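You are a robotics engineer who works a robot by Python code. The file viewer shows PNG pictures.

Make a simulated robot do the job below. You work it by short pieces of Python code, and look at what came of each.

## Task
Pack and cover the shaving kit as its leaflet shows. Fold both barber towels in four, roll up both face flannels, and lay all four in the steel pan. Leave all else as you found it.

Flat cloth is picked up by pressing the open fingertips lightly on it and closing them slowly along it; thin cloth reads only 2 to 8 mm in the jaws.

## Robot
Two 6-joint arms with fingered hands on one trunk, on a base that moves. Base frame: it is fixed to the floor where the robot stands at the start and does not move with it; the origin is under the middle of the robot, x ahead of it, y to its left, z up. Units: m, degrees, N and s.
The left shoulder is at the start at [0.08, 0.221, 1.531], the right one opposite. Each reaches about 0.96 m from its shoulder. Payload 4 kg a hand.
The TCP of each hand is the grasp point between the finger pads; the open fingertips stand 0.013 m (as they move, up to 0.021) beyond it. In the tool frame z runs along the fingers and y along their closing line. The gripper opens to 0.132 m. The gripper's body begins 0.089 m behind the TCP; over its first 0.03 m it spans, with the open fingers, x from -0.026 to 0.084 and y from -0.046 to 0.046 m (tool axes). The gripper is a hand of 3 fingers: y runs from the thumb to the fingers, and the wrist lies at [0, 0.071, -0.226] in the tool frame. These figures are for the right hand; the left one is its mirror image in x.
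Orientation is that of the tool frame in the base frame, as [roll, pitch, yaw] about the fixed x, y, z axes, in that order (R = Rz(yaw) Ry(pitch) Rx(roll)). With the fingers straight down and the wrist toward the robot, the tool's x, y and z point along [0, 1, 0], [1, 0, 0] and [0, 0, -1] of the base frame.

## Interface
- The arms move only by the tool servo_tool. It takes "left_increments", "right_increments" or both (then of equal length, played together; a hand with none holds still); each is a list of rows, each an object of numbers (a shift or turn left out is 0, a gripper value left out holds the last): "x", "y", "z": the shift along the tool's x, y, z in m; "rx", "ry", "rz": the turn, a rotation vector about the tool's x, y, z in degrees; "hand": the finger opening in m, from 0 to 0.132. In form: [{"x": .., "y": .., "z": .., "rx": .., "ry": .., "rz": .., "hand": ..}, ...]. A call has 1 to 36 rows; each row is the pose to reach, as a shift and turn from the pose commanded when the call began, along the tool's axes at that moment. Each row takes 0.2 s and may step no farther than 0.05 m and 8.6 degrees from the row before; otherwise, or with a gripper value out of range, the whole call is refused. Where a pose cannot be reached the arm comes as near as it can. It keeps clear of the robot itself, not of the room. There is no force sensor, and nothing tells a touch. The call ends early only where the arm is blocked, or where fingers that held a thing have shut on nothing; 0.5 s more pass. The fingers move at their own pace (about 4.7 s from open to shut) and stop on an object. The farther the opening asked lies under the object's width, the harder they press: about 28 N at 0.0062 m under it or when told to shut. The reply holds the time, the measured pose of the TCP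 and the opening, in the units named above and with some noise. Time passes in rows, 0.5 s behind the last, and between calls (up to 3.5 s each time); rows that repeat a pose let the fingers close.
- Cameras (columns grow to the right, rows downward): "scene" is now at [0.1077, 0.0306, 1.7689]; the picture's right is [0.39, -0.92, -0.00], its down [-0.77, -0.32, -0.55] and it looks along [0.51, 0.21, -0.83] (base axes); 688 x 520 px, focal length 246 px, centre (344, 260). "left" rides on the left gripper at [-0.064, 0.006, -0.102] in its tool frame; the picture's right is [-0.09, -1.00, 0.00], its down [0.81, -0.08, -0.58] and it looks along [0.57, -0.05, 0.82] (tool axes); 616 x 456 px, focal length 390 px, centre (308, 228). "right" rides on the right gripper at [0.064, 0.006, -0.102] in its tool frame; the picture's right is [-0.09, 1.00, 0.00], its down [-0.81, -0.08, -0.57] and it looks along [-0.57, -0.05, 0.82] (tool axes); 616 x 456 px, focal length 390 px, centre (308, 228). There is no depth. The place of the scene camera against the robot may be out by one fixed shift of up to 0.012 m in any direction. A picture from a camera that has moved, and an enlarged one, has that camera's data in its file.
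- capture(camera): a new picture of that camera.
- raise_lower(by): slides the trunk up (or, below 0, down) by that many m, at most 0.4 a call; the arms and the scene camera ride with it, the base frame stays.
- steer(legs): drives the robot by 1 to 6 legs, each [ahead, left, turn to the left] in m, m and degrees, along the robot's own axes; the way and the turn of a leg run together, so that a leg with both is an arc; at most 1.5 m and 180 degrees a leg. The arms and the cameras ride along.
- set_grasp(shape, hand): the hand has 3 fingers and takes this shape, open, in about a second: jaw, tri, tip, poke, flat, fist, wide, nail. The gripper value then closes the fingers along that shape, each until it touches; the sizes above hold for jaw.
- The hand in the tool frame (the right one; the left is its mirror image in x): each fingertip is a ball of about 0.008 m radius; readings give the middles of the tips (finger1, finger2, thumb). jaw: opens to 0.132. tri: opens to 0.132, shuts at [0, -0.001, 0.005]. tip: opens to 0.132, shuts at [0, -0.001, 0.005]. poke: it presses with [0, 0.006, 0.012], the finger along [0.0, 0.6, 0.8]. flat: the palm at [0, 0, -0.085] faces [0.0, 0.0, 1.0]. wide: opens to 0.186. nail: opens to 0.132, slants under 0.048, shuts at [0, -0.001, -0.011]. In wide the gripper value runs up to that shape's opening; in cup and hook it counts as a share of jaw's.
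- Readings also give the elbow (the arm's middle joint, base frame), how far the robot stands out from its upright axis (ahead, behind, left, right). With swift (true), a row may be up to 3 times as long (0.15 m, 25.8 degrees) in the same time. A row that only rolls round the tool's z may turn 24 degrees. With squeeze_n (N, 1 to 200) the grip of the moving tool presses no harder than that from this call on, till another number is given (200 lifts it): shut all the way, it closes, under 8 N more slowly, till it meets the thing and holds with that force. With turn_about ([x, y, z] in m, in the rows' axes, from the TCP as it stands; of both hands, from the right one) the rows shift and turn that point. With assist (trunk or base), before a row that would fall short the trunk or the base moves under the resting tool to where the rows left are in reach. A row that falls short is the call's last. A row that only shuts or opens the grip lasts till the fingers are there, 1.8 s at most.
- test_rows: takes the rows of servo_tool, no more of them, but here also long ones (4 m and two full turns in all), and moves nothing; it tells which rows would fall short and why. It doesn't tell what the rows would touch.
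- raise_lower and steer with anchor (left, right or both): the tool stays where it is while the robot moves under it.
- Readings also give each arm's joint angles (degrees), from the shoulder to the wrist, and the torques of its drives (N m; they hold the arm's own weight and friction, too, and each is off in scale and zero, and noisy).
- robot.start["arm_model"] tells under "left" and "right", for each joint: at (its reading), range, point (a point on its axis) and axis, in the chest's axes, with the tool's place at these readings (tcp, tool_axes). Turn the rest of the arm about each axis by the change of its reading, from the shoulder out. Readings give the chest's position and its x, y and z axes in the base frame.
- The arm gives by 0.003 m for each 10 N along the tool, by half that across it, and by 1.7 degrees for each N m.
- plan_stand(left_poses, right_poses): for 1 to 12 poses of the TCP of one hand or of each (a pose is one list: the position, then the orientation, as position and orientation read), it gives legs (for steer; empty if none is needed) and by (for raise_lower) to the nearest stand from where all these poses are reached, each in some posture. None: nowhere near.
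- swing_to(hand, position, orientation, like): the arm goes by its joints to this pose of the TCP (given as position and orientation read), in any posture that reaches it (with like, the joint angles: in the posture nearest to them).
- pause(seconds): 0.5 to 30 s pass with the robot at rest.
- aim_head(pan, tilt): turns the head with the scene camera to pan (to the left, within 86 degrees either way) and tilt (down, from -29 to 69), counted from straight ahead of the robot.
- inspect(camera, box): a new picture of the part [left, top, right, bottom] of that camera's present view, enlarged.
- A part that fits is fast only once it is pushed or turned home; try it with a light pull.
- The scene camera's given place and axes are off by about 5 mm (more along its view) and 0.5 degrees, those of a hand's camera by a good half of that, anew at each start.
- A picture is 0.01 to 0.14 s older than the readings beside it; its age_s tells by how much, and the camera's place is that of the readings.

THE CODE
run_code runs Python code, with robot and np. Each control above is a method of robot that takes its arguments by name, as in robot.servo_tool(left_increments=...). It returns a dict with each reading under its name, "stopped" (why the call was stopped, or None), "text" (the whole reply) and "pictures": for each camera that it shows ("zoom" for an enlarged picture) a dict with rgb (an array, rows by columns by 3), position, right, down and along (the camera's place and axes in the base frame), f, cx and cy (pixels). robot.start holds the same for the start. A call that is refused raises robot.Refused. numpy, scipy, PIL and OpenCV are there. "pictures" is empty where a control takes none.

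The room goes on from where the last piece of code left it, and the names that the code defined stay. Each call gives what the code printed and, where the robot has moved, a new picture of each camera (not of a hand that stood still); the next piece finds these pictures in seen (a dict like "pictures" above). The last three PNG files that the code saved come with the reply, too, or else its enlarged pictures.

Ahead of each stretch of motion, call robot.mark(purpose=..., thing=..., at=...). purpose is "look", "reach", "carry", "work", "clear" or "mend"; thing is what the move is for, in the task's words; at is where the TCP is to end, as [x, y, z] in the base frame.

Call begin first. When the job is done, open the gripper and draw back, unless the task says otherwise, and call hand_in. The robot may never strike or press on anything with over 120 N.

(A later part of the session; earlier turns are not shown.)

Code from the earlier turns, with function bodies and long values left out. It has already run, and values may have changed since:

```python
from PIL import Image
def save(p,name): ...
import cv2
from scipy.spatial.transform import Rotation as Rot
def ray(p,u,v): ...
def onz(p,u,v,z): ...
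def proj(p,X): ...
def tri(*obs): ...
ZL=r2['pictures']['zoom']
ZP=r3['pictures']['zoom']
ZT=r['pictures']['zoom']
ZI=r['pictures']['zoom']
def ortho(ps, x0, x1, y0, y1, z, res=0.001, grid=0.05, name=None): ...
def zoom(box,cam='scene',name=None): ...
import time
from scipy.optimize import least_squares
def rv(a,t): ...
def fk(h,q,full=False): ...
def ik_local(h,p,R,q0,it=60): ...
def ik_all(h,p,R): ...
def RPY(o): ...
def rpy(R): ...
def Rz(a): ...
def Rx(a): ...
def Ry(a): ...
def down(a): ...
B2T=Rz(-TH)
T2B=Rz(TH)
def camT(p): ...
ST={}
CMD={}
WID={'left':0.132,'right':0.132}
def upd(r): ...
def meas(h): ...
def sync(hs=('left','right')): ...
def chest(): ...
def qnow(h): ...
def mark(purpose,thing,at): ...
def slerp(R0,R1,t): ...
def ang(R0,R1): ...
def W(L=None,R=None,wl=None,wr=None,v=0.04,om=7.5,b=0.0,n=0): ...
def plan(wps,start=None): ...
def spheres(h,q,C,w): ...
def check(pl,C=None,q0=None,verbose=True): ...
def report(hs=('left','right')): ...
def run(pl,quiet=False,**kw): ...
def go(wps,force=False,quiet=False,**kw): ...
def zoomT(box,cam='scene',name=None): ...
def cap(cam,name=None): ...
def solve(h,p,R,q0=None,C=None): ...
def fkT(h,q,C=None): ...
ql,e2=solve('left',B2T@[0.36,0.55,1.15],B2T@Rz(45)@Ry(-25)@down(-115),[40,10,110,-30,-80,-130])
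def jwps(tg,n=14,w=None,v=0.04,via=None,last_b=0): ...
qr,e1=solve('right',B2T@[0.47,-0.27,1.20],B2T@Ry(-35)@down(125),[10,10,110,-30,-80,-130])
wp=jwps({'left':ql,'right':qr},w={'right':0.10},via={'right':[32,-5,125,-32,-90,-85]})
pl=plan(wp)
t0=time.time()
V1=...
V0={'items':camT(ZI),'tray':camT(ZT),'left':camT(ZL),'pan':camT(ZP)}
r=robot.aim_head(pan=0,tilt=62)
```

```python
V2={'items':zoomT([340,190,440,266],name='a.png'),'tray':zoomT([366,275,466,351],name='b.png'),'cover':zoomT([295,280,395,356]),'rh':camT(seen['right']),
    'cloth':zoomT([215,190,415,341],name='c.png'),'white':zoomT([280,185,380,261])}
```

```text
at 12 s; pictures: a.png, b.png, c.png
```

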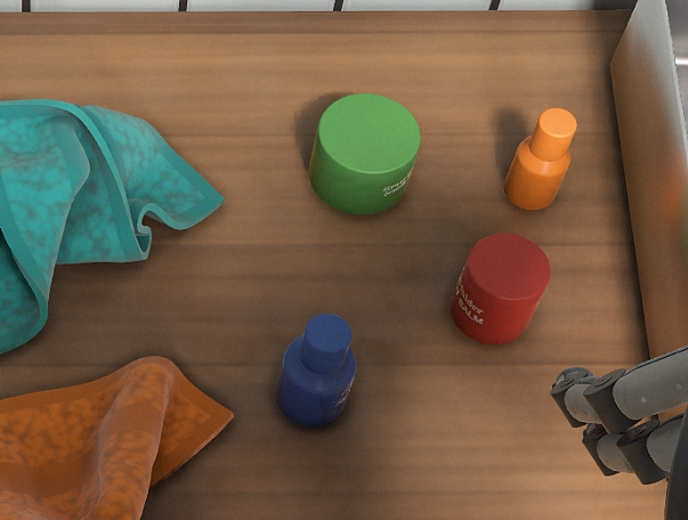

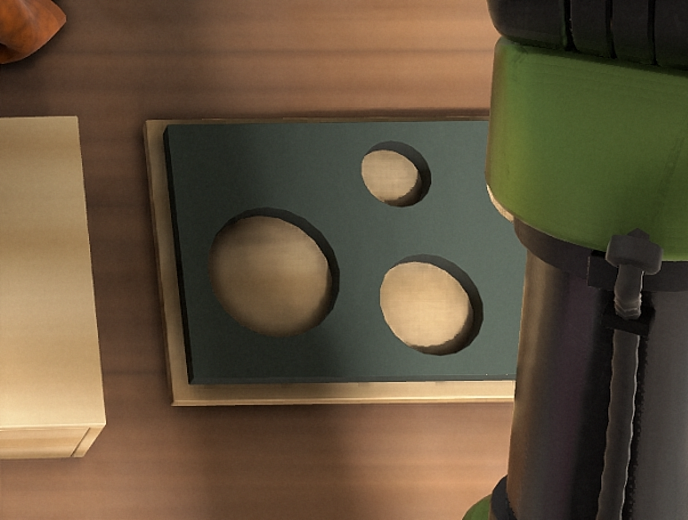

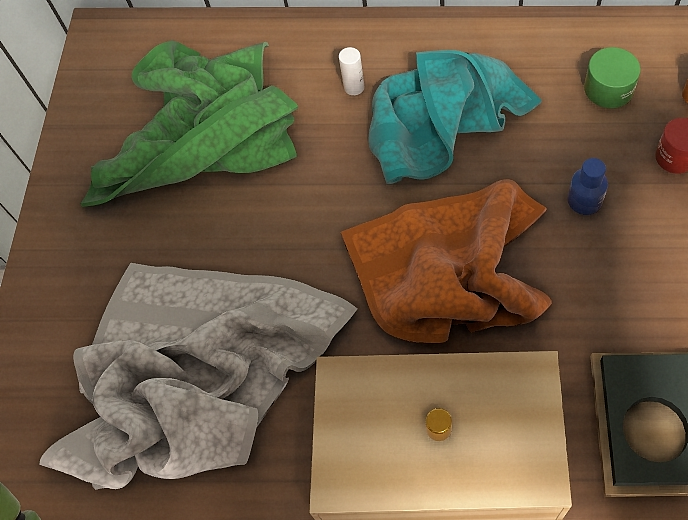

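```python
ob={'green':[(V0['items'],471,184),(V2['items'],369,132),(V2['rh'],328,161),(V1['rh'],353,81)],
'red':[(V0['items'],534,304),(V2['items'],508,267),(V2['rh'],313,86)],
'blue':[(V0['items'],351,319),(V2['items'],327,335),(V2['rh'],451,133)],
'orange':[(V0['items'],614,199),(V2['items'],558,124),(V2['rh'],243,130),(V1['rh'],280,45)],
'white':[(V0['items'],51,88),(V2['cloth'],349,55)],
'holeG':[(V0['tray'],278.5,277),(V2['tray'],274,272)],
'holeR':[(V0['tray'],401,332),(V2['tray'],431,305)],
'holeO':[(V0['tray'],418,225),(V2['tray'],396,174)],
'trayNL':[(V0['tray'],176,342),(V2['tray'],192,376)],
'trayFL':[(V0['tray'],241,145),(V2['tray'],169,125)],
'baseFL':[(V0['tray'],235,144),(V2['tray'],146,121)],
'baseNL':[(V0['tray'],161,364),(V2['tray'],174,402)],
'orangecorner':[(V0['items'],286,383),(V2['items'],234,416)],
'tealcorner':[(V0['items'],352,224),(V2['items'],224,199),(V2['rh'],403,160)],
'knob':[(V0['left'],308,343),(V2['cloth'],439,419)],
'coverFR':[(V0['left'],421,321),(V2['cloth'],558,351)],
'tableFL':[(V0['left'],198,34),(V2['cloth'],74,8)],
}
for k,o in ob.items(): print(k,tri(*o), tri(*o[:2])[0], tri(*o[2:])[0] if len(o)>3 else '')
save(V1['items'],'a.png');save(V1['tray'],'b.png');save(V1['cover'],'c.png')
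```

```text
green (array([0.9237, 0.2058, 0.8907]), [0.0033, 0.002, 0.0019, 0.0031]) [0.9227 0.2053 0.8956] [0.9172 0.205  0.893 ]
red (array([0.8279, 0.1415, 0.8964]), [0.0026, 0.0014, 0.0034]) [0.8264 0.1413 0.901 ] 
blue (array([0.7704, 0.2461, 0.9196]), [0.0031, 0.0002, 0.0033]) [0.7723 0.2455 0.9196] 
orange (array([0.9115, 0.107 , 0.9132]), [0.0034, 0.0017, 0.0015, 0.0028]) [0.9088 0.1072 0.9193] [0.906  0.1073 0.9149]
white (array([0.9268, 0.5017, 0.912 ]), [0.001, 0.001]) [0.9268 0.5017 0.912 ] 
holeG (array([0.5146, 0.2047, 0.8805]), [0.0006, 0.0006]) [0.5146 0.2047 0.8805] 
holeR (array([0.4996, 0.1349, 0.8796]), [0.0008, 0.0008]) [0.4996 0.1349 0.8796] 
holeO (array([0.5614, 0.1414, 0.8802]), [0.0007, 0.0007]) [0.5614 0.1414 0.8802] 
trayNL (array([0.4686, 0.2461, 0.8768]), [0.0005, 0.0005]) [0.4686 0.2461 0.8768] 
trayFL (array([0.5852, 0.2466, 0.8825]), [0.0006, 0.0006]) [0.5852 0.2466 0.8825] 
baseFL (array([0.5934, 0.2543, 0.8664]), [0.0008, 0.0008]) [0.5934 0.2543 0.8664] 
baseNL (array([0.4598, 0.2529, 0.8649]), [0.0006, 0.0006]) [0.4598 0.2529 0.8649] 
orangecorner (array([0.7577, 0.2877, 0.8615]), [0.0008, 0.0008]) [0.7577 0.2877 0.8615] 
tealcorner (array([0.9026, 0.2852, 0.8567]), [0.0016, 0.002, 0.0035]) [0.9041 0.2844 0.8573] 
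knob (array([0.5038, 0.4022, 0.9544]), [0.0007, 0.0007]) [0.5038 0.4022 0.9544] 
coverFR (array([0.5713, 0.2966, 0.9336]), [0.0012, 0.0012]) [0.5713 0.2966 0.9336] 
tableFL (array([1.0475, 0.8507, 0.8579]), [0.0006, 0.0006]) [1.0475 0.8507 0.8579]
at 12 s; pictures: a.png, b.png, c.png
```

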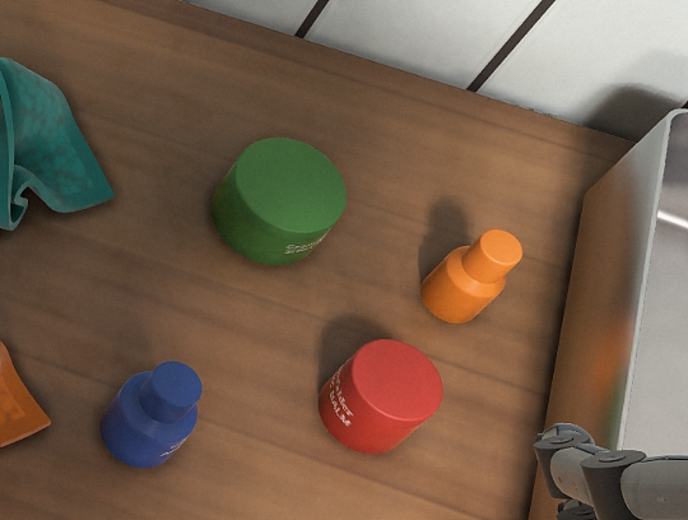

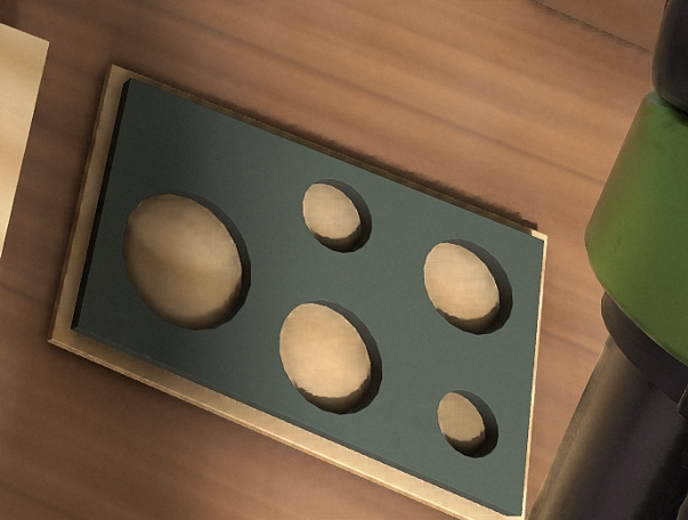

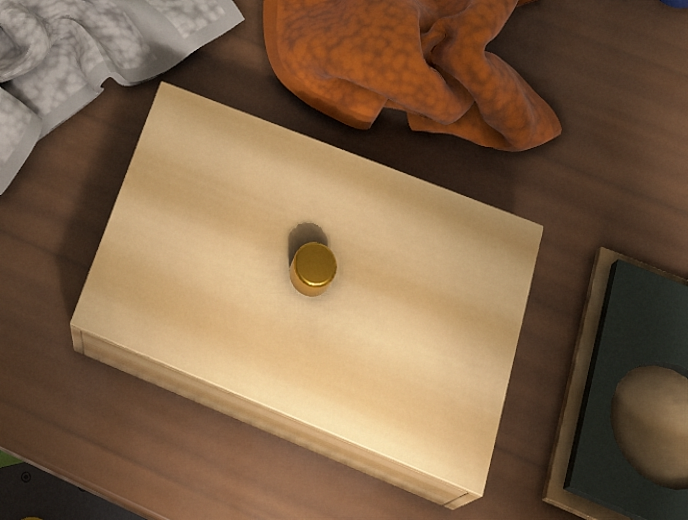

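```python
TZ=0.85
mark('reach','green jar',[0.92,0.205,0.887])
wp=[W(R=([0.85,0.18,1.00],Ry(-10)@down(130)),b=0.05),W(R=([0.92,0.204,0.945],down(132)),wr=0.085,v=0.03)]
pl=plan(wp);print(check(pl))
check(plan([W(R=[0.92,0.204,0.885])],start={'right':(np.array([0.92,0.204,0.945]),down(132))}),q0=check.q)
for P in ([0.515,0.205,0.89],[0.515,0.205,0.96],[0.50,0.135,0.96],[0.565,0.08,0.98],[0.91,0.107,0.905],[0.91,0.107,0.97]):
    print(P,[ (a,solve('right',P,down(a))[0].round().astype(int).tolist(),round(solve('right',P,down(a))[1],3)) for a in (120,135,150)])
```

```text
right rows 9 ikerr 0.0000@8 qmin [  -8   -6   65  -35  -86 -128] qmax [  -3   37  139  -33  -79 -124] dq 12.0 leaf 0.109 tab 0.120
arm-arm 0.311
True
right rows 2 ikerr 0.0000@1 qmin [  -8   37   55  -34  -75 -122] qmax [  -8   37   60  -33  -70 -119] dq 5.0 leaf 0.189 tab 0.104
arm-arm 0.312
[0.515, 0.205, 0.89] [(120, [-24, -24, 131, -40, -99, -106], 0.0), (135, [-23, -27, 133, -36, -88, -117], 0.0), (150, [-20, -30, 134, -30, -78, -131], 0.0)]
[0.515, 0.205, 0.96] [(120, [-24, -20, 140, -42, -109, -115], 0.0), (135, [-23, -24, 143, -37, -99, -125], 0.0), (150, [-20, -27, 144, -29, -89, -138], 0.0)]
[0.5, 0.135, 0.96] [(120, [-6, -26, 144, -36, -97, -126], 0.0), (135, [-2, -29, 146, -28, -87, -139], 0.0), (150, [3, -32, 147, -17, -79, -155], 0.0)]
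[0.565, 0.08, 0.98] [(120, [8, -13, 138, -30, -97, -140], 0.0), (135, [11, -15, 140, -21, -90, -153], 0.0), (150, [15, -16, 141, -9, -86, -168], 0.0)]
[0.91, 0.107, 0.905] [(120, [1, 36, 60, -35, -76, -118], 0.0), (135, [2, 34, 64, -28, -69, -134], 0.0), (150, [3, 32, 68, -19, -64, -151], 0.0)]
[0.91, 0.107, 0.97] [(120, [1, 37, 69, -34, -84, -124], 0.0), (135, [2, 35, 73, -27, -78, -139], 0.0), (150, [3, 33, 76, -17, -73, -154], 0.0)]
at 12 s; pictures: none, as the robot has not moved
```

```python
run(pl)
V3={'rh':cap('right'),'sc':zoomT([350,180,450,256],name='a.png')}
```

```text
right p [0.9211 0.2046 0.9457] err mm [1.1 0.6 0.7] deg 0.1 w 0.084 q [  -8   37   66  -33  -79 -125]
at 15 s; pictures: scene, right, a.png
```

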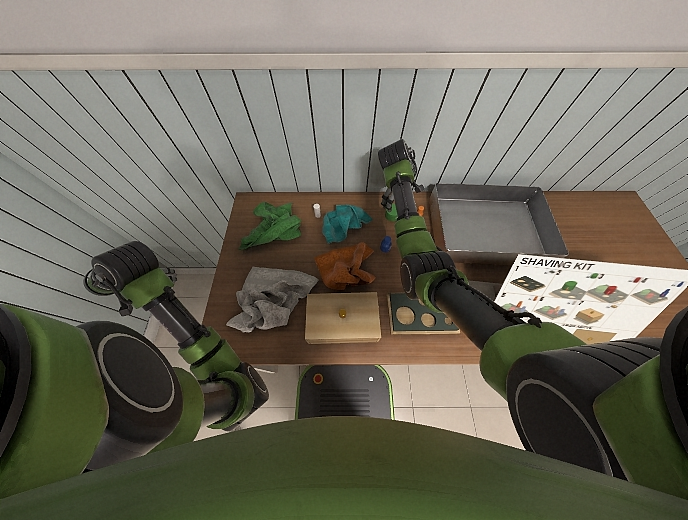

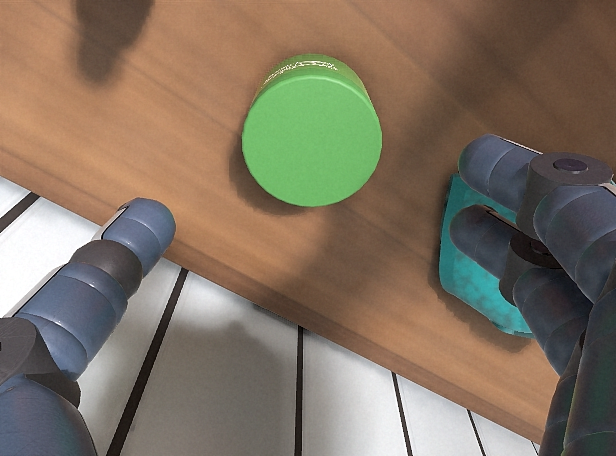

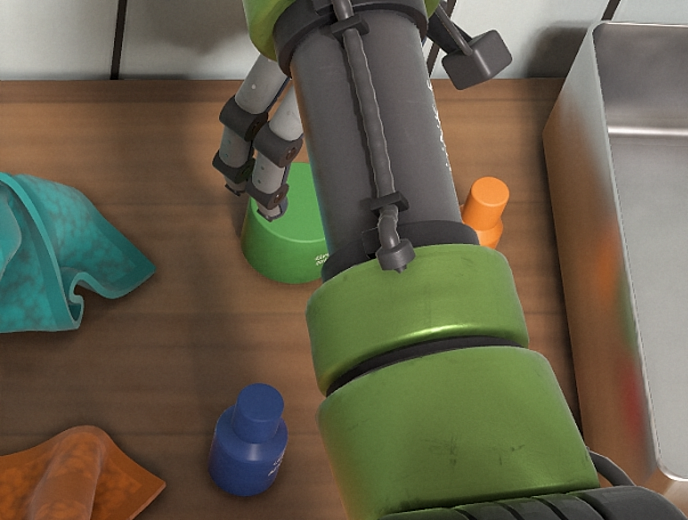

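```python
from scipy.ndimage import map_coordinates,gaussian_filter
def lab(p,c,hd=0.): p['cam']=c;p['hd']=hd;return p
for k in V0: lab(V0[k],'scene',-9.1)
for V in (V1,V2,V3):
    for k in V: lab(V[k],'right' if k=='rh' else 'scene')
CAL={'scene':np.zeros(9),'right':np.zeros(6),'left':np.zeros(6)}
def fix(p,cal=None):
    c=(cal or CAL)[p['cam']];q=dict(p);Rc=np.array([p['right'],p['down'],p['along']]).T
    q['position']=p['position']+Rc@c[:3]+(Rz(p['hd'])@c[6:9] if len(c)>6 else 0)
    Rn=Rc@Rot.from_rotvec(c[3:6]).as_matrix();q['right'],q['down'],q['along']=Rn.T
    return q
def backz(p,uv,z):
    uv=np.atleast_2d(uv).astype(float)
    d=p['along']+np.outer((uv[:,0]-p['cx'])/p['f'],p['right'])+np.outer((uv[:,1]-p['cy'])/p['f'],p['down'])
    return p['position']+d*((z-p['position'][2])/d[:,2])[:,None]
def circ(c,r,n=72,a0=0,a1=360):
    t=np.radians(np.linspace(a0,a1,n,endpoint=False));return np.array(c)+r*np.stack([np.cos(t),np.sin(t),0*t],1)
def edges(p,c,r,sr=6,n=72,a0=0,a1=360,minq=6):
    im=np.stack([gaussian_filter(np.asarray(p['rgb'])[...,k].astype(float),0.8) for k in range(3)],-1)
    uv=proj(p,circ(c,r,n,a0,a1));nn=proj(p,circ(c,r*1.02,n,a0,a1))-uv;nn/=np.linalg.norm(nn,axis=1)[:,None]
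    s=np.arange(-sr,sr+.01,.25);out=[]
    for a,b in zip(uv,nn):
        P=a+s[:,None]*b
        if P.min()<1 or P[:,0].max()>im.shape[1]-2 or P[:,1].max()>im.shape[0]-2: continue
        pr=np.stack([map_coordinates(im[...,k],[P[:,1]-.5,P[:,0]-.5],order=1) for k in range(3)],1)
        g=np.linalg.norm(pr[4:]-pr[:-4],axis=1);i=g.argmax()
        if g[i]>minq and 0<i<len(g)-1: out.append(P[i+2])
    return np.array(out)
def cfit(p,uv,z,c0,r0):
    X=backz(p,uv,z)[:,:2]
    s=least_squares(lambda x:np.linalg.norm(X-x[:2],axis=1)-x[2],[c0[0],c0[1],r0],loss='cauchy',f_scale=0.0003)
    return s.x
def findc(p,u,v,z,r,sr=7,**k):
    c=onz(p,u,v,z)
    for s in (sr,3,2):
        e=edges(p,c,r,s,**k);x=cfit(p,e,z,c,r);c=np.array([x[0],x[1],z]);r=x[2]
    X=backz(p,e,z)[:,:2];e=e[np.abs(np.linalg.norm(X-c[:2],axis=1)-r)<0.0006]
    return c,r,e
def draw(p,items,name=None,sc=1):
    im=np.ascontiguousarray(np.asarray(p['rgb']).astype(np.uint8))
    if sc!=1: im=cv2.resize(im,None,fx=sc,fy=sc,interpolation=cv2.INTER_CUBIC)
    else: im=im.copy()
    for uv,col in items:
        for a in np.atleast_2d(uv): cv2.circle(im,(int(round((a[0]*sc-.5)*8)),int(round((a[1]*sc-.5)*8))),8,col,-1,cv2.LINE_AA,3)
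    if name: Image.fromarray(im).save(name)
    return im
CO={} # circle observations
init={'green':(0.891,0.028),'red':(0.897,0.0215),'blue':(0.919,0.0115),'orange':(0.914,0.0095),'holeG':(0.876,0.0305),'holeR':(0.876,0.023),'holeO':(0.876,0.0155),'holeB':(0.876,0.02),'holeW':(0.876,0.013)}
cs={k:list(ob[k]) for k in('green','red','blue','orange','holeG','holeR','holeO')}
cs['green']+=[(V3['rh'],312,141),(V1['items'],288,186)];cs['red']+=[(V1['items'],394,380)];cs['blue']+=[(V1['items'],176,383),(V3['sc'],260,402)];cs['orange']+=[(V1['items'],500,248),(V3['sc'],489,194)]
cs['holeG']+=[(V1['tray'],187,260)];cs['holeR']+=[(V1['tray'],331,357)];cs['holeO']+=[(V1['tray'],337,215)]
cs['holeB']=[(V0['tray'],528,261),(V1['tray'],468,287)];cs['holeW']=[(V0['tray'],517,363),(V1['tray'],467,424)]
dr={}
for k,o in cs.items():
    CO[k]=[]
    for p,u,v in o:
        c,r_,e=findc(p,u,v,*init[k],sr=4);CO[k].append((p,e));print(k,p['cam'],c,round(r_,4),len(e));dr.setdefault(id(p),[p,[]])[1].append((e,(255,0,255)))
ims=[cv2.resize(draw(p,it),(688,520)) for p,it in dr.values()]
while len(ims)%3: ims.append(ims[0]*0)
Image.fromarray(np.vstack([np.hstack(ims[i:i+3]) for i in range(0,len(ims),3)])).save('a.png')
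```

```text
green scene [0.9273 0.2063 0.891 ] 0.0289 70
green scene [0.9247 0.2042 0.891 ] 0.0288 72
green right [0.9216 0.2076 0.891 ] 0.0292 65
green right [0.9203 0.2069 0.891 ] 0.0291 62
green right [0.923  0.2072 0.891 ] 0.0297 71
green scene [0.927  0.2069 0.891 ] 0.0288 67
red scene [0.8308 0.1415 0.897 ] 0.0217 71
red scene [0.8285 0.1395 0.897 ] 0.0219 64
red right [0.8247 0.142  0.897 ] 0.0221 60
red scene [0.8303 0.1423 0.897 ] 0.0218 71
blue scene [0.7742 0.2456 0.919 ] 0.0118 69
blue scene [0.7722 0.245  0.919 ] 0.0118 65
blue right [0.768  0.2474 0.919 ] 0.0117 62
blue scene [0.7745 0.2477 0.919 ] 0.0117 67
blue scene [0.772  0.2451 0.919 ] 0.0119 59
orange scene [0.915  0.1072 0.914 ] 0.0103 72
orange scene [0.9125 0.1053 0.914 ] 0.0103 70
orange right [0.9094 0.1072 0.914 ] 0.0105 62
orange right [0.908  0.1069 0.914 ] 0.0105 67
orange scene [0.9144 0.1081 0.914 ] 0.0103 70
orange scene [0.9125 0.1053 0.914 ] 0.0103 70
holeG scene [0.5177 0.2054 0.876 ] 0.03 70
holeG scene [0.5157 0.2037 0.876 ] 0.0301 56
holeG scene [0.5175 0.2066 0.876 ] 0.0302 56
holeR scene [0.5023 0.1352 0.876 ] 0.0232 63
holeR scene [0.5002 0.1337 0.876 ] 0.0232 70
holeR scene [0.5021 0.1365 0.876 ] 0.0232 71
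holeO scene [0.5645 0.1418 0.876 ] 0.0162 67
holeO scene [0.5622 0.14   0.876 ] 0.0163 71
holeO scene [0.5642 0.1429 0.876 ] 0.0163 70
holeB scene [0.557  0.0797 0.876 ] 0.0202 70
holeB scene [0.5567 0.0808 0.876 ] 0.0202 70
holeW scene [0.4988 0.0732 0.876 ] 0.0134 72
holeW scene [0.4988 0.0745 0.876 ] 0.0133 70
at 15 s; pictures: none, as the robot has not moved
```

```python
PO={k:list(o) for k,o in ob.items() if k not in cs}
def BA(verbose=True):
    cn=list(CO);pn=list(PO)
    x0=np.r_[CAL['scene'],CAL['right'],CAL['left'],np.zeros(3)]
    for k in cn:
        x0=np.r_[x0,CIR[k]]
    for k in pn: x0=np.r_[x0,tri(*[(fix(p),u,v) for p,u,v in PO[k]])[0]]
    sig=np.r_[[.004,.004,.007],[.006]*3,[.007]*3,([.002,.002,.003]+[.004]*3)*2,[.001,.001,.001]]
    def un(x): return {'scene':x[:9],'right':x[9:15],'left':x[15:21]}
    def f(x):
        cal=un(x);res=[x[:24]/sig];cache={}
        def F(p):
            if id(p) not in cache:
                q=fix(p,cal)
                if p['hd']!=0: q['position']=q['position']+x[21:24]
                cache[id(p)]=q
            return cache[id(p)]
        o=24
        for k in cn:
            c=x[o:o+4];o+=4
            for p,e in CO[k]:
                X=backz(F(p),e,c[2]);s=0.0007 if p['cam']=='scene' else 0.0005
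                res.append((np.linalg.norm(X[:,:2]-c[:2],axis=1)-c[3])/s/np.sqrt(len(e)/6))
        for k in pn:
            X=x[o:o+3];o+=3
            for p,u,v in PO[k]:
                oo,d=ray(F(p),u,v);res.append(np.cross(X-oo,d)/0.0009)
        for p,u,v,X,s in KO:
            oo,d=ray(F(p),u,v);res.append(np.cross(X-oo,d)/s)
        return np.concatenate(res)
    s=least_squares(f,x0,x_scale=0.001,loss='soft_l1',f_scale=2);x=s.x
    CAL.update(un(x));o=24
    for k in cn: CIR[k]=x[o:o+4];o+=4
    for k in pn: PT[k]=x[o:o+3];o+=3
    if verbose:
        print('cost',s.cost,'base',x[21:24]);[print(k,v) for k,v in CAL.items()];[print(k,v) for k,v in CIR.items()];[print(k,v) for k,v in PT.items()]
CIR={k:np.r_[onz(*cs[k][0],init[k][0]),init[k][1]] for k in cs};PT={};KO=[]
BA()
def tips(h):
    p,R=meas(h);return p+np.array(ST[h+'_fingertips'])@R.T
T3=tips('right');print(ST['right_fingertips'])
def ballc(p,X,r=0.008):
    uv=proj(p,X);rp=p['f']*r/np.linalg.norm(X-p['position']);t=np.linspace(0,6.28,30);return uv+rp*np.stack([np.cos(t),np.sin(t)],1)
draw(V3['rh'],[(ballc(fix(V3['rh']),X),(255,0,0)) for X in T3]+[(ballc(V3['rh'],X),(255,255,0)) for X in T3],'a.png',sc=2)
draw(V3['sc'],[(ballc(fix(V3['sc']),X),(255,0,0)) for X in T3],'b.png',sc=2)
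```

```text
cost 19.028660514793586 base [-0.0004 -0.0001  0.0003]
scene [-0.002   0.001  -0.0041 -0.005  -0.0019  0.0013  0.0038 -0.0001  0.0002]
right [ 0.0005 -0.0018  0.0059 -0.0011 -0.0007  0.0002]
left [ 0.  0. -0. -0.  0. -0.]
green [0.9227 0.2076 0.8901 0.0288]
red [0.8262 0.1428 0.8964 0.0218]
blue [0.7716 0.2478 0.9166 0.0117]
orange [0.9107 0.1084 0.9127 0.0103]
holeG [0.5132 0.207  0.8765 0.0301]
holeR [0.4978 0.1368 0.8764 0.0232]
holeO [0.5598 0.1433 0.8765 0.0163]
holeB [0.5524 0.0811 0.8765 0.0202]
holeW [0.4944 0.0746 0.8763 0.0133]
white [0.9282 0.5061 0.9064]
trayNL [0.4665 0.2488 0.8728]
trayFL [0.5839 0.2493 0.8781]
baseFL [0.5922 0.2571 0.8618]
baseNL [0.4576 0.2557 0.8608]
orangecorner [0.7576 0.2907 0.8562]
tealcorner [0.904  0.2874 0.8522]
knob [0.5025 0.406  0.9507]
coverFR [0.5703 0.2995 0.9297]
tableFL [1.0511 0.8589 0.8503]
[[0.0117, 0.0506, 0.0045], [-0.0119, 0.0497, 0.0051], [-0.0002, -0.0518, 0.0043]]
at 15 s; pictures: a.png, b.png
```

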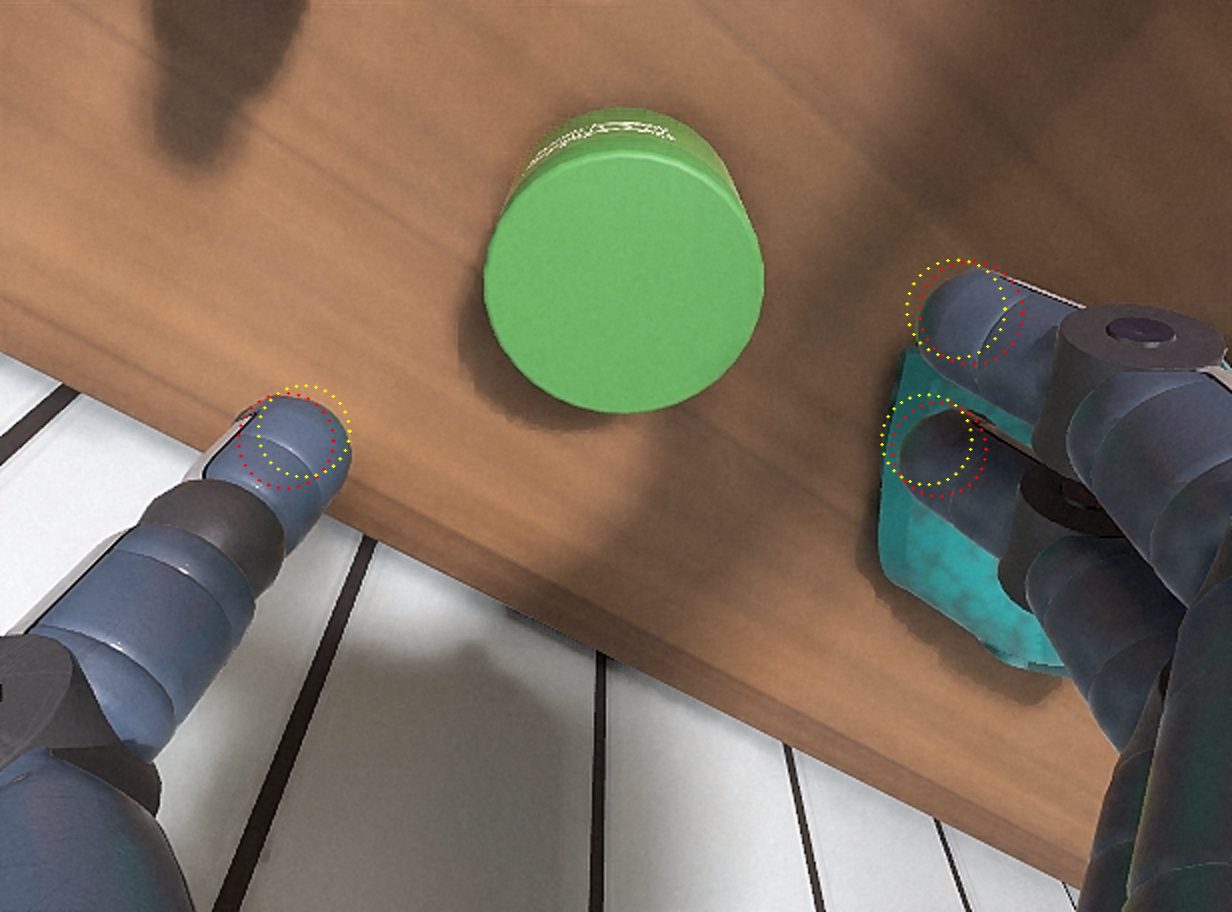

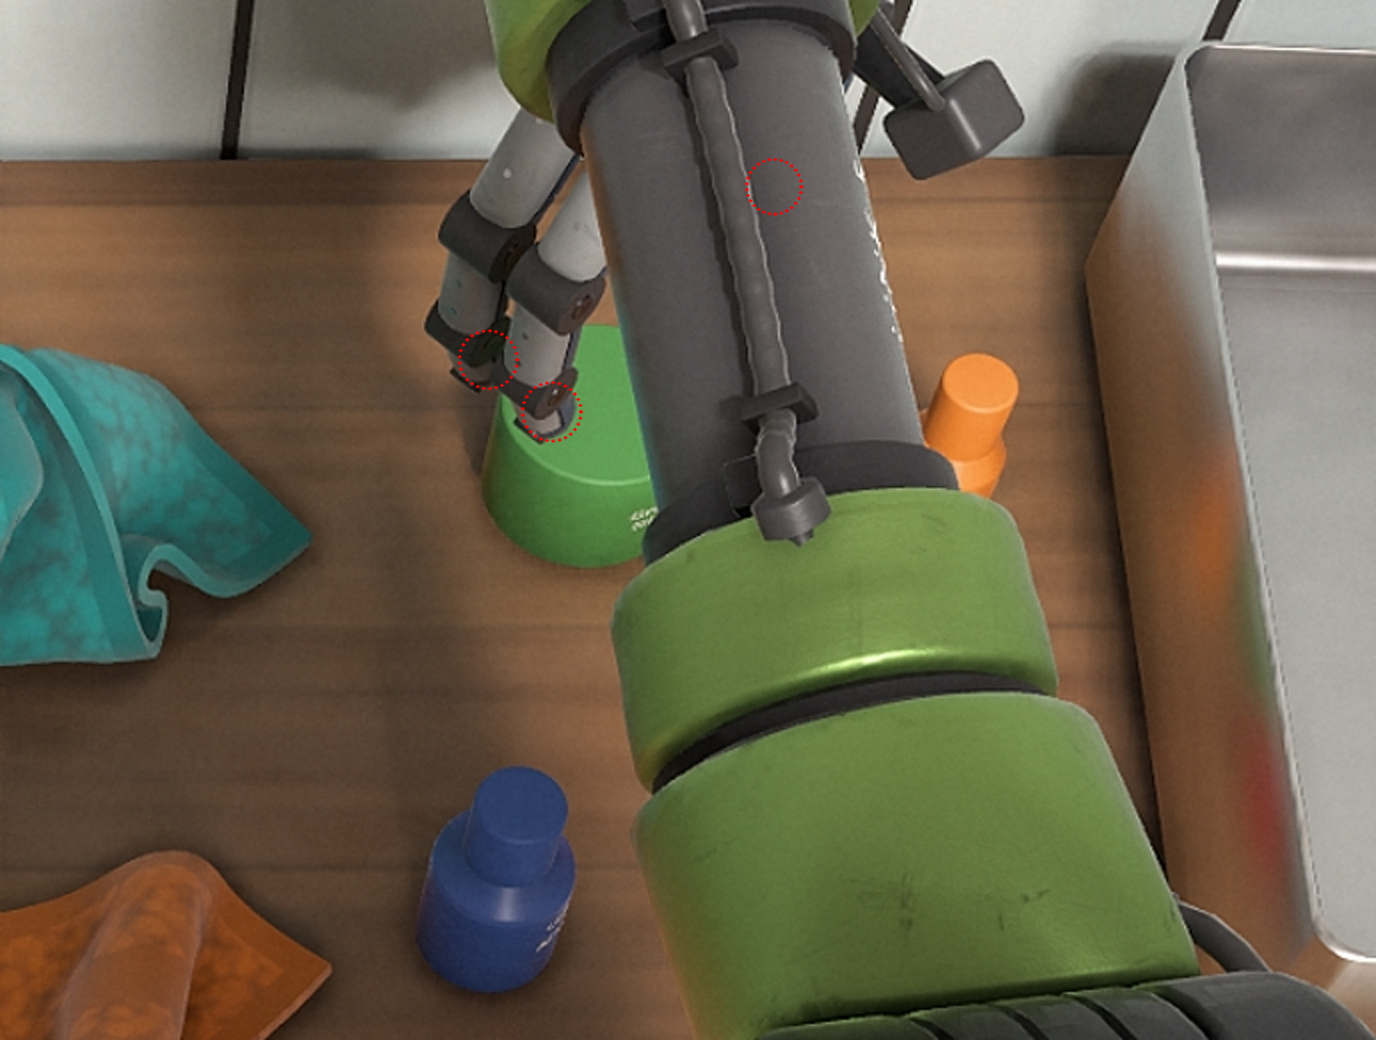

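```python
KO+=[(V3['rh'],146.5,225,T3[2],0.0006),(V3['rh'],483.5,159.5,T3[0],0.0006),(V3['rh'],473,228,T3[1],0.0006)]
BA(False);print(CAL,CIR['green'],CIR['holeG'])
def grip(h,w,n=1,**kw):
    return go([W(**{'w'+h[0]:w})]+[W(**{'w'+h[0]:w},n=1)]*(n-1),quiet=True,**kw)
g=CIR['green']
mark('reach','green jar',[g[0],g[1],g[2]-0.0065])
go([W(R=[g[0],g[1],g[2]+0.02],v=0.02,b=0.01,wr=0.078),W(R=[g[0],g[1],g[2]-0.0065],v=0.012,wr=0.072)])
grip('right',0.045,squeeze_n=15);report(['right']);print(ST['right_fingertips'])
```

```text
{'scene': array([-0.002 ,  0.0011, -0.0041, -0.0049, -0.0017,  0.0017,  0.0035, -0.0009, -0.0001]), 'right': array([-0.0001, -0.0029,  0.0052, -0.0014, -0.0012,  0.0008]), 'left': array([-0.,  0., -0.,  0., -0.,  0.])} [0.9222 0.2064 0.8897 0.0289] [0.5127 0.2061 0.876  0.0301]
right rows 4 ikerr 0.0000@0 qmin [  -8   37   54  -34  -76 -123] qmax [  -8   37   62  -33  -70 -119] dq 3.0 leaf 0.189 tab 0.102
arm-arm 0.311
right p [0.9261 0.207  0.8999] err mm [ 3.9  0.6 16.7] deg 2.7 w 0.0693 q [  -9   37   57  -36  -71 -118]
right p [0.928  0.2066 0.9017] err mm [ 5.8  0.2 18.5] deg 2.7 w 0.0457 q [  -8   37   57  -36  -71 -119]
[[0.0119, 0.0296, 0.005], [-0.0119, 0.0306, 0.0052], [-0.0005, -0.0316, 0.0026]]
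at 18 s; pictures: scene, right
```

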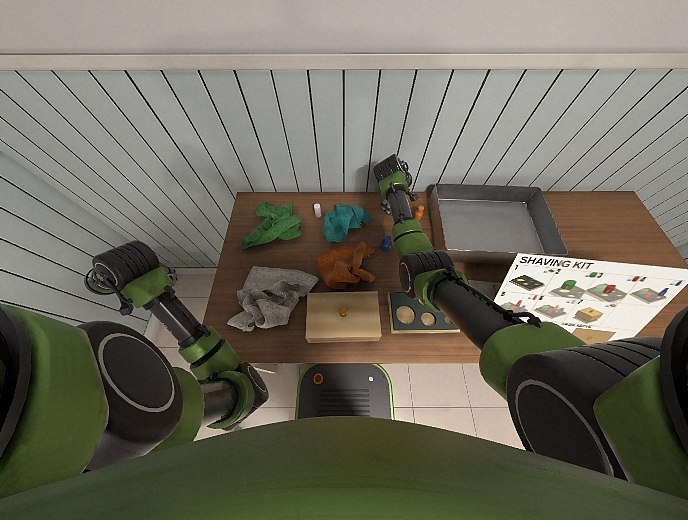

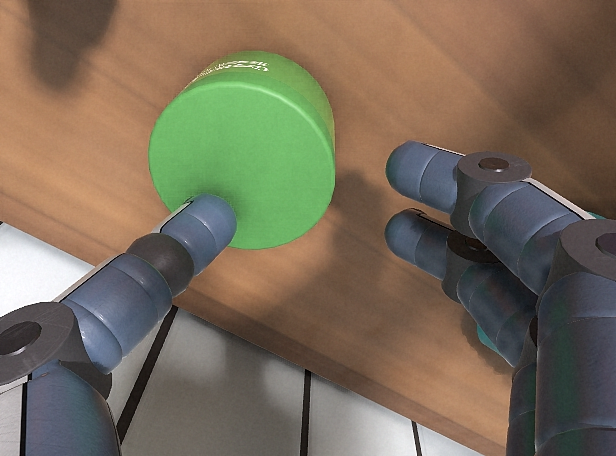

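```python
P=lab(cap('right'),'right');Pf=fix(P)
c,r_,e=findc(Pf,242,165,0.8897,0.029,sr=8);print(c,r_,len(e))
print(ST['text'])
print(tips('right'))
Z=zoomT([350,180,450,256],name='a.png')
draw(Pf,[(proj(Pf,circ(CIR['green'][:3],0.029)),(255,0,0)),(e,(255,0,255)),(proj(Pf,np.array([[u,v,0.85] for u in (1.051,) for v in np.linspace(0,0.4,60)])),(255,255,0))],'b.png',sc=2)
Pf0=fix(V3['rh'])
draw(Pf0,[(proj(Pf0,circ(CIR['green'][:3],0.029)),(255,0,0)),(proj(Pf0,np.array([[u,v,0.85] for u in (1.051,) for v in np.linspace(0,0.4,60)])),(255,255,0))],'c.png',sc=2)
```

```text
[0.9341 0.1838 0.8897] 0.029766651642207376 23
clock: 17.8
left_position: [0.4025, 1.0249, 1.0304]
left_orientation: [-168.9, -22.7, 26.8]
left_gripper_width: 0.132
left_shape: jaw
left_fingertips: [[-0.0119, 0.0742, 0.0057], [0.0114, 0.0735, 0.0043], [-0.0004, -0.0753, 0.004]]
left_joint angles: [39.7, -3.0, 0.0, 132.3, -39.5, -88.2, -114.8]
left_joint torques: [1.05, 7.06, -0.45, 8.14, -0.34, 0.45, 0.05]
left_elbow: [0.192, 0.67, 1.035]
right_position: [0.8836, 0.3508, 0.9017]
right_orientation: [-177.3, 0.5, -128.9]
right_gripper_width: 0.0457
right_shape: jaw
right_fingertips: [[0.0119, 0.0296, 0.005], [-0.0119, 0.0306, 0.0052], [-0.0005, -0.0316, 0.0026]]
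right_joint angles: [-8.5, 37.1, 0.0, 57.1, -36.2, -70.9, -118.7]
right_joint torques: [0.06, -0.88, -0.86, -5.97, 2.87, -1.28, 0.09]
right_elbow: [0.493, 0.296, 1.135]
right joints allow a turn about the tool's z of: [40.0, -40.0]
trunk travel left (down, up): [-0.664, 0.176]
robot x, y, heading: [0.1323, 0.4246, 8.7]
stands out: [0.78, 0.29, 0.64, 0.3]
chest position: [0.1327, 0.4281, 1.4114]
chest axes: [[0.9882, 0.1532, 0.0016], [-0.1532, 0.9882, -0.0017], [-0.0018, 0.0015, 1.0]]
head pan, tilt: [0.1, 62.0]
[[0.8995 0.2205 0.8952]
 [0.9166 0.2372 0.8952]
 [0.9495 0.1834 0.9006]]
at 18 s; pictures: a.png, b.png, c.png
```

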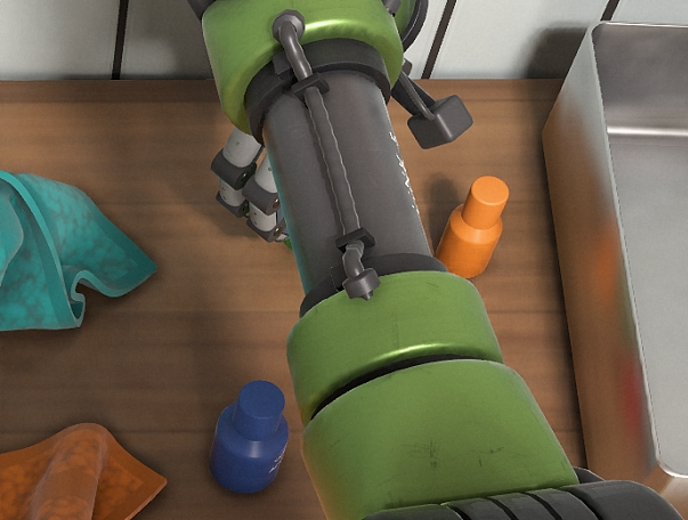

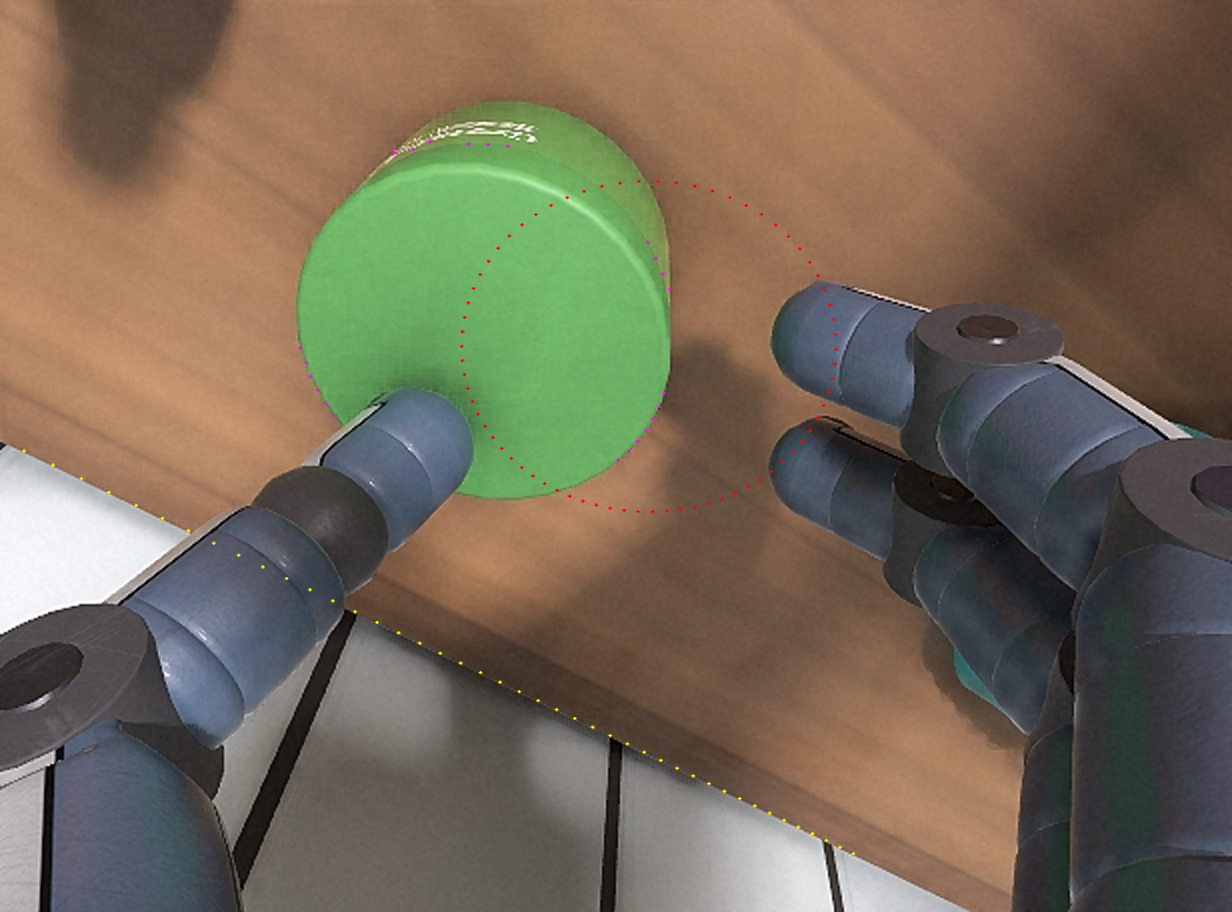

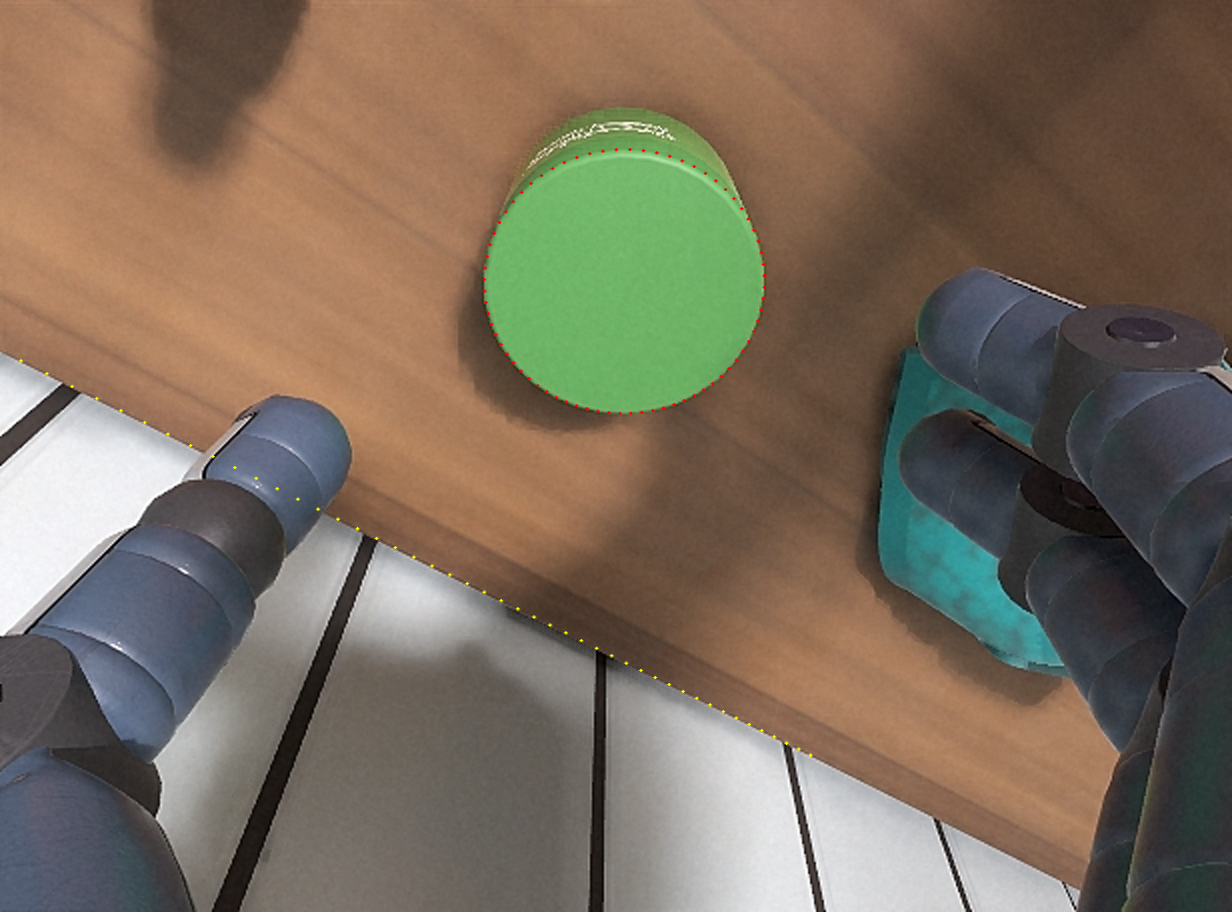

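```python
mark('mend','green jar',[0.933,0.184,0.915])
go([W(R=[0.9222,0.2064,0.915],v=0.016),W(R=[0.932,0.185,0.918],wr=0.09,n=6)])
P=lab(cap('right'),'right');Pf=fix(P)
def blob(p,fn,seed=None):
    hsv=cv2.cvtColor(np.asarray(p['rgb']).astype(np.uint8),cv2.COLOR_RGB2HSV);return fn(hsv[...,0].astype(int),hsv[...,1].astype(int),hsv[...,2].astype(int))
u,v=proj(Pf,[0.934,0.184,0.8897]);c,r_,e=findc(Pf,u,v,0.8897,0.0289,sr=14);print(c,r_,len(e))
draw(Pf,[(e,(255,0,255))],'a.png')
```

```text
right rows 8 ikerr 0.0000@7 qmin [  -8   38   55  -34  -74 -123] qmax [  -6   40   58  -33  -72 -120] dq 3.0 leaf 0.183 tab 0.118
arm-arm 0.312
right p [0.9335 0.186  0.9181] err mm [1.5 1.  0.1] deg 0.2 w 0.091 q [  -6   38   59  -33  -73 -124]
[0.9358 0.1851 0.8897] 0.028932629889376903 72
at 20 s; pictures: scene, right, left, a.png
```

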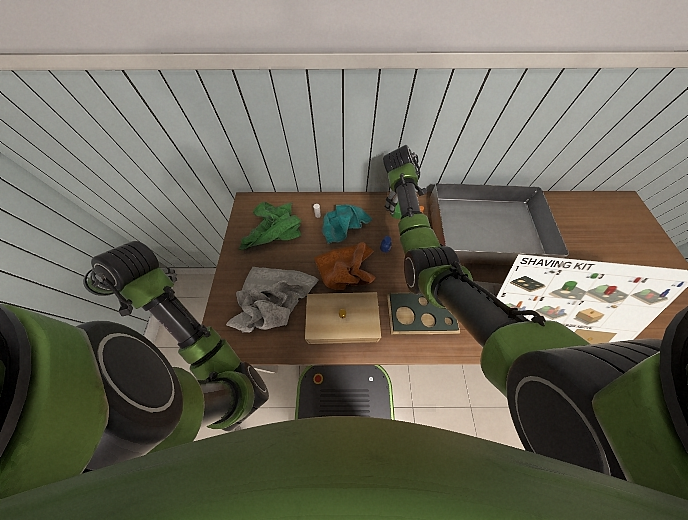

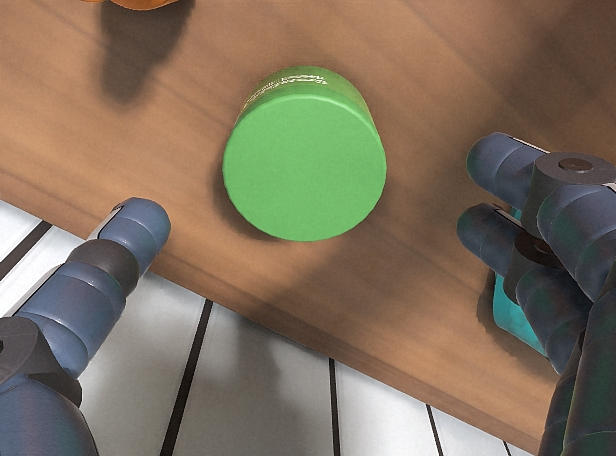

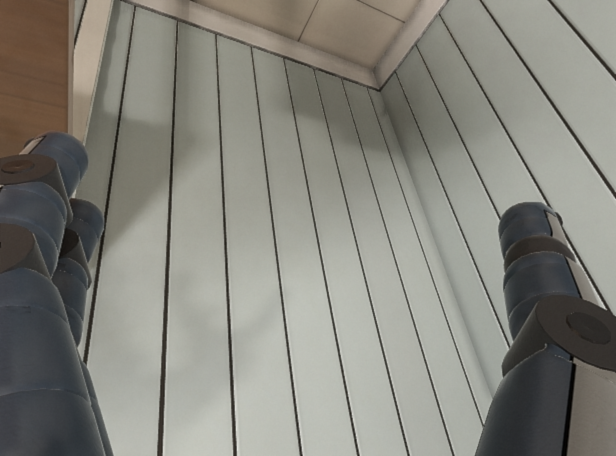

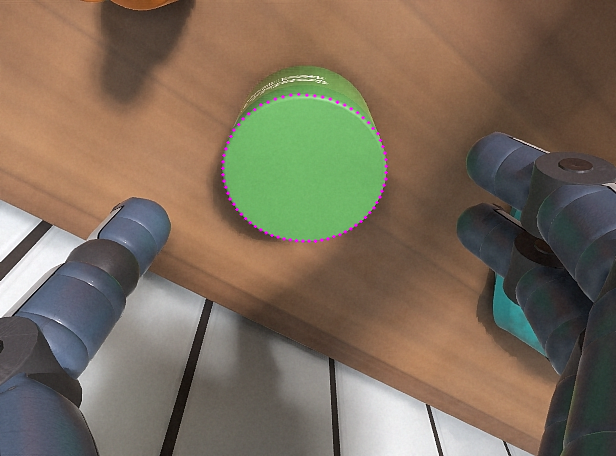

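```python
def resync(h,g=0.8):
    p,R=meas(h);CMD[h]=(CMD[h][0]+g*(p-CMD[h][0]),slerp(CMD[h][1],R,g*0.5))
def perr(h): return np.linalg.norm(meas(h)[0]-CMD[h][0])
resync('right')
mark('reach','green jar',[c[0],c[1],0.8832])
go([W(R=([c[0],c[1],0.8832],down(132)),v=0.01)],quiet=True);report(['right'])
if perr('right')<0.003:
    grip('right',0.045,n=2,squeeze_n=15);report(['right']);print(ST['right_fingertips'])
```

```text
right p [0.9364 0.1854 0.8831] err mm [ 0.6  0.4 -0.1] deg 0.1 w 0.0912 q [  -6   40   51  -34  -68 -120]
right p [0.9357 0.1849 0.8831] err mm [-0.1 -0.1 -0.1] deg 0.2 w 0.051 q [  -6   39   51  -34  -68 -120]
[[0.0121, 0.0336, 0.0043], [-0.0128, 0.034, 0.0055], [-0.0005, -0.033, 0.0024]]
at 23 s; pictures: scene, right
```

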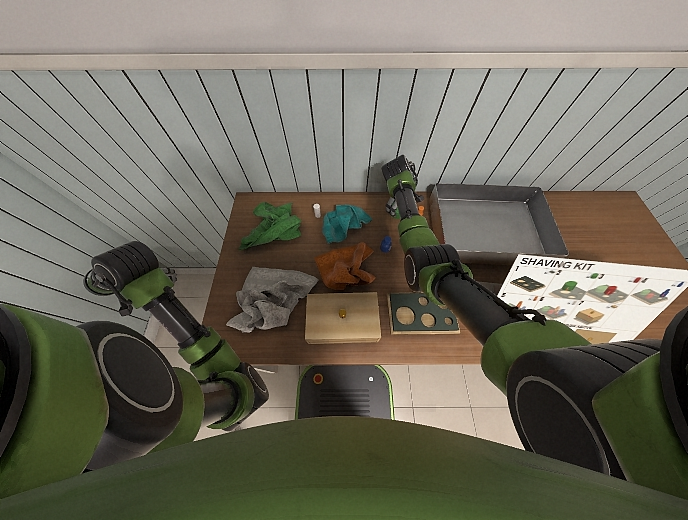

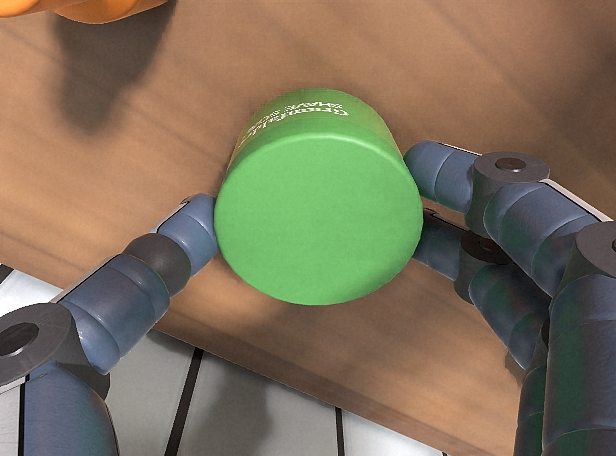

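```python
hG=CIR['holeG']
mark('carry','green jar',[hG[0],hG[1],0.895])
go([W(R=[0.934,0.185,0.972],v=0.025,b=0.03),W(R=[0.53,0.205,0.968],v=0.04,b=0.03),W(R=[hG[0],hG[1],0.925],v=0.015)])
P=lab(cap('right'),'right');Pf=fix(P)
p,R=meas('right')
u,v=proj(Pf,p+[0,0,0.0065]);c,r_,e=findc(Pf,u,v,p[2]+0.0065,0.0289,sr=10);print('jar top',c,r_,len(e),R.T@(c-p))
draw(Pf,[(e,(255,0,255))]+[(proj(Pf,circ(CIR[k][:3],CIR[k][3])),(255,0,0)) for k in CIR if 'hole' in k]+[(proj(Pf,circ(c-[0,0,0.0395],r_)),(255,255,0))],'a.png',sc=2)
```

```text
right rows 17 ikerr 0.0000@4 qmin [ -24  -26   55  -38 -101 -134] qmax [  -6   39  141  -32  -71 -118] dq 10.0 leaf 0.160 tab 0.120
arm-arm 0.288
right p [0.5124 0.2062 0.9244] err mm [-0.3  0.1 -0.6] deg 0.1 w 0.0508 q [ -24  -26  138  -38  -96 -118]
jar top [0.5114 0.2075 0.9309] 0.029229971921823868 57 [-0.0002  0.0016 -0.0065]
at 27 s; pictures: scene, right, a.png
```

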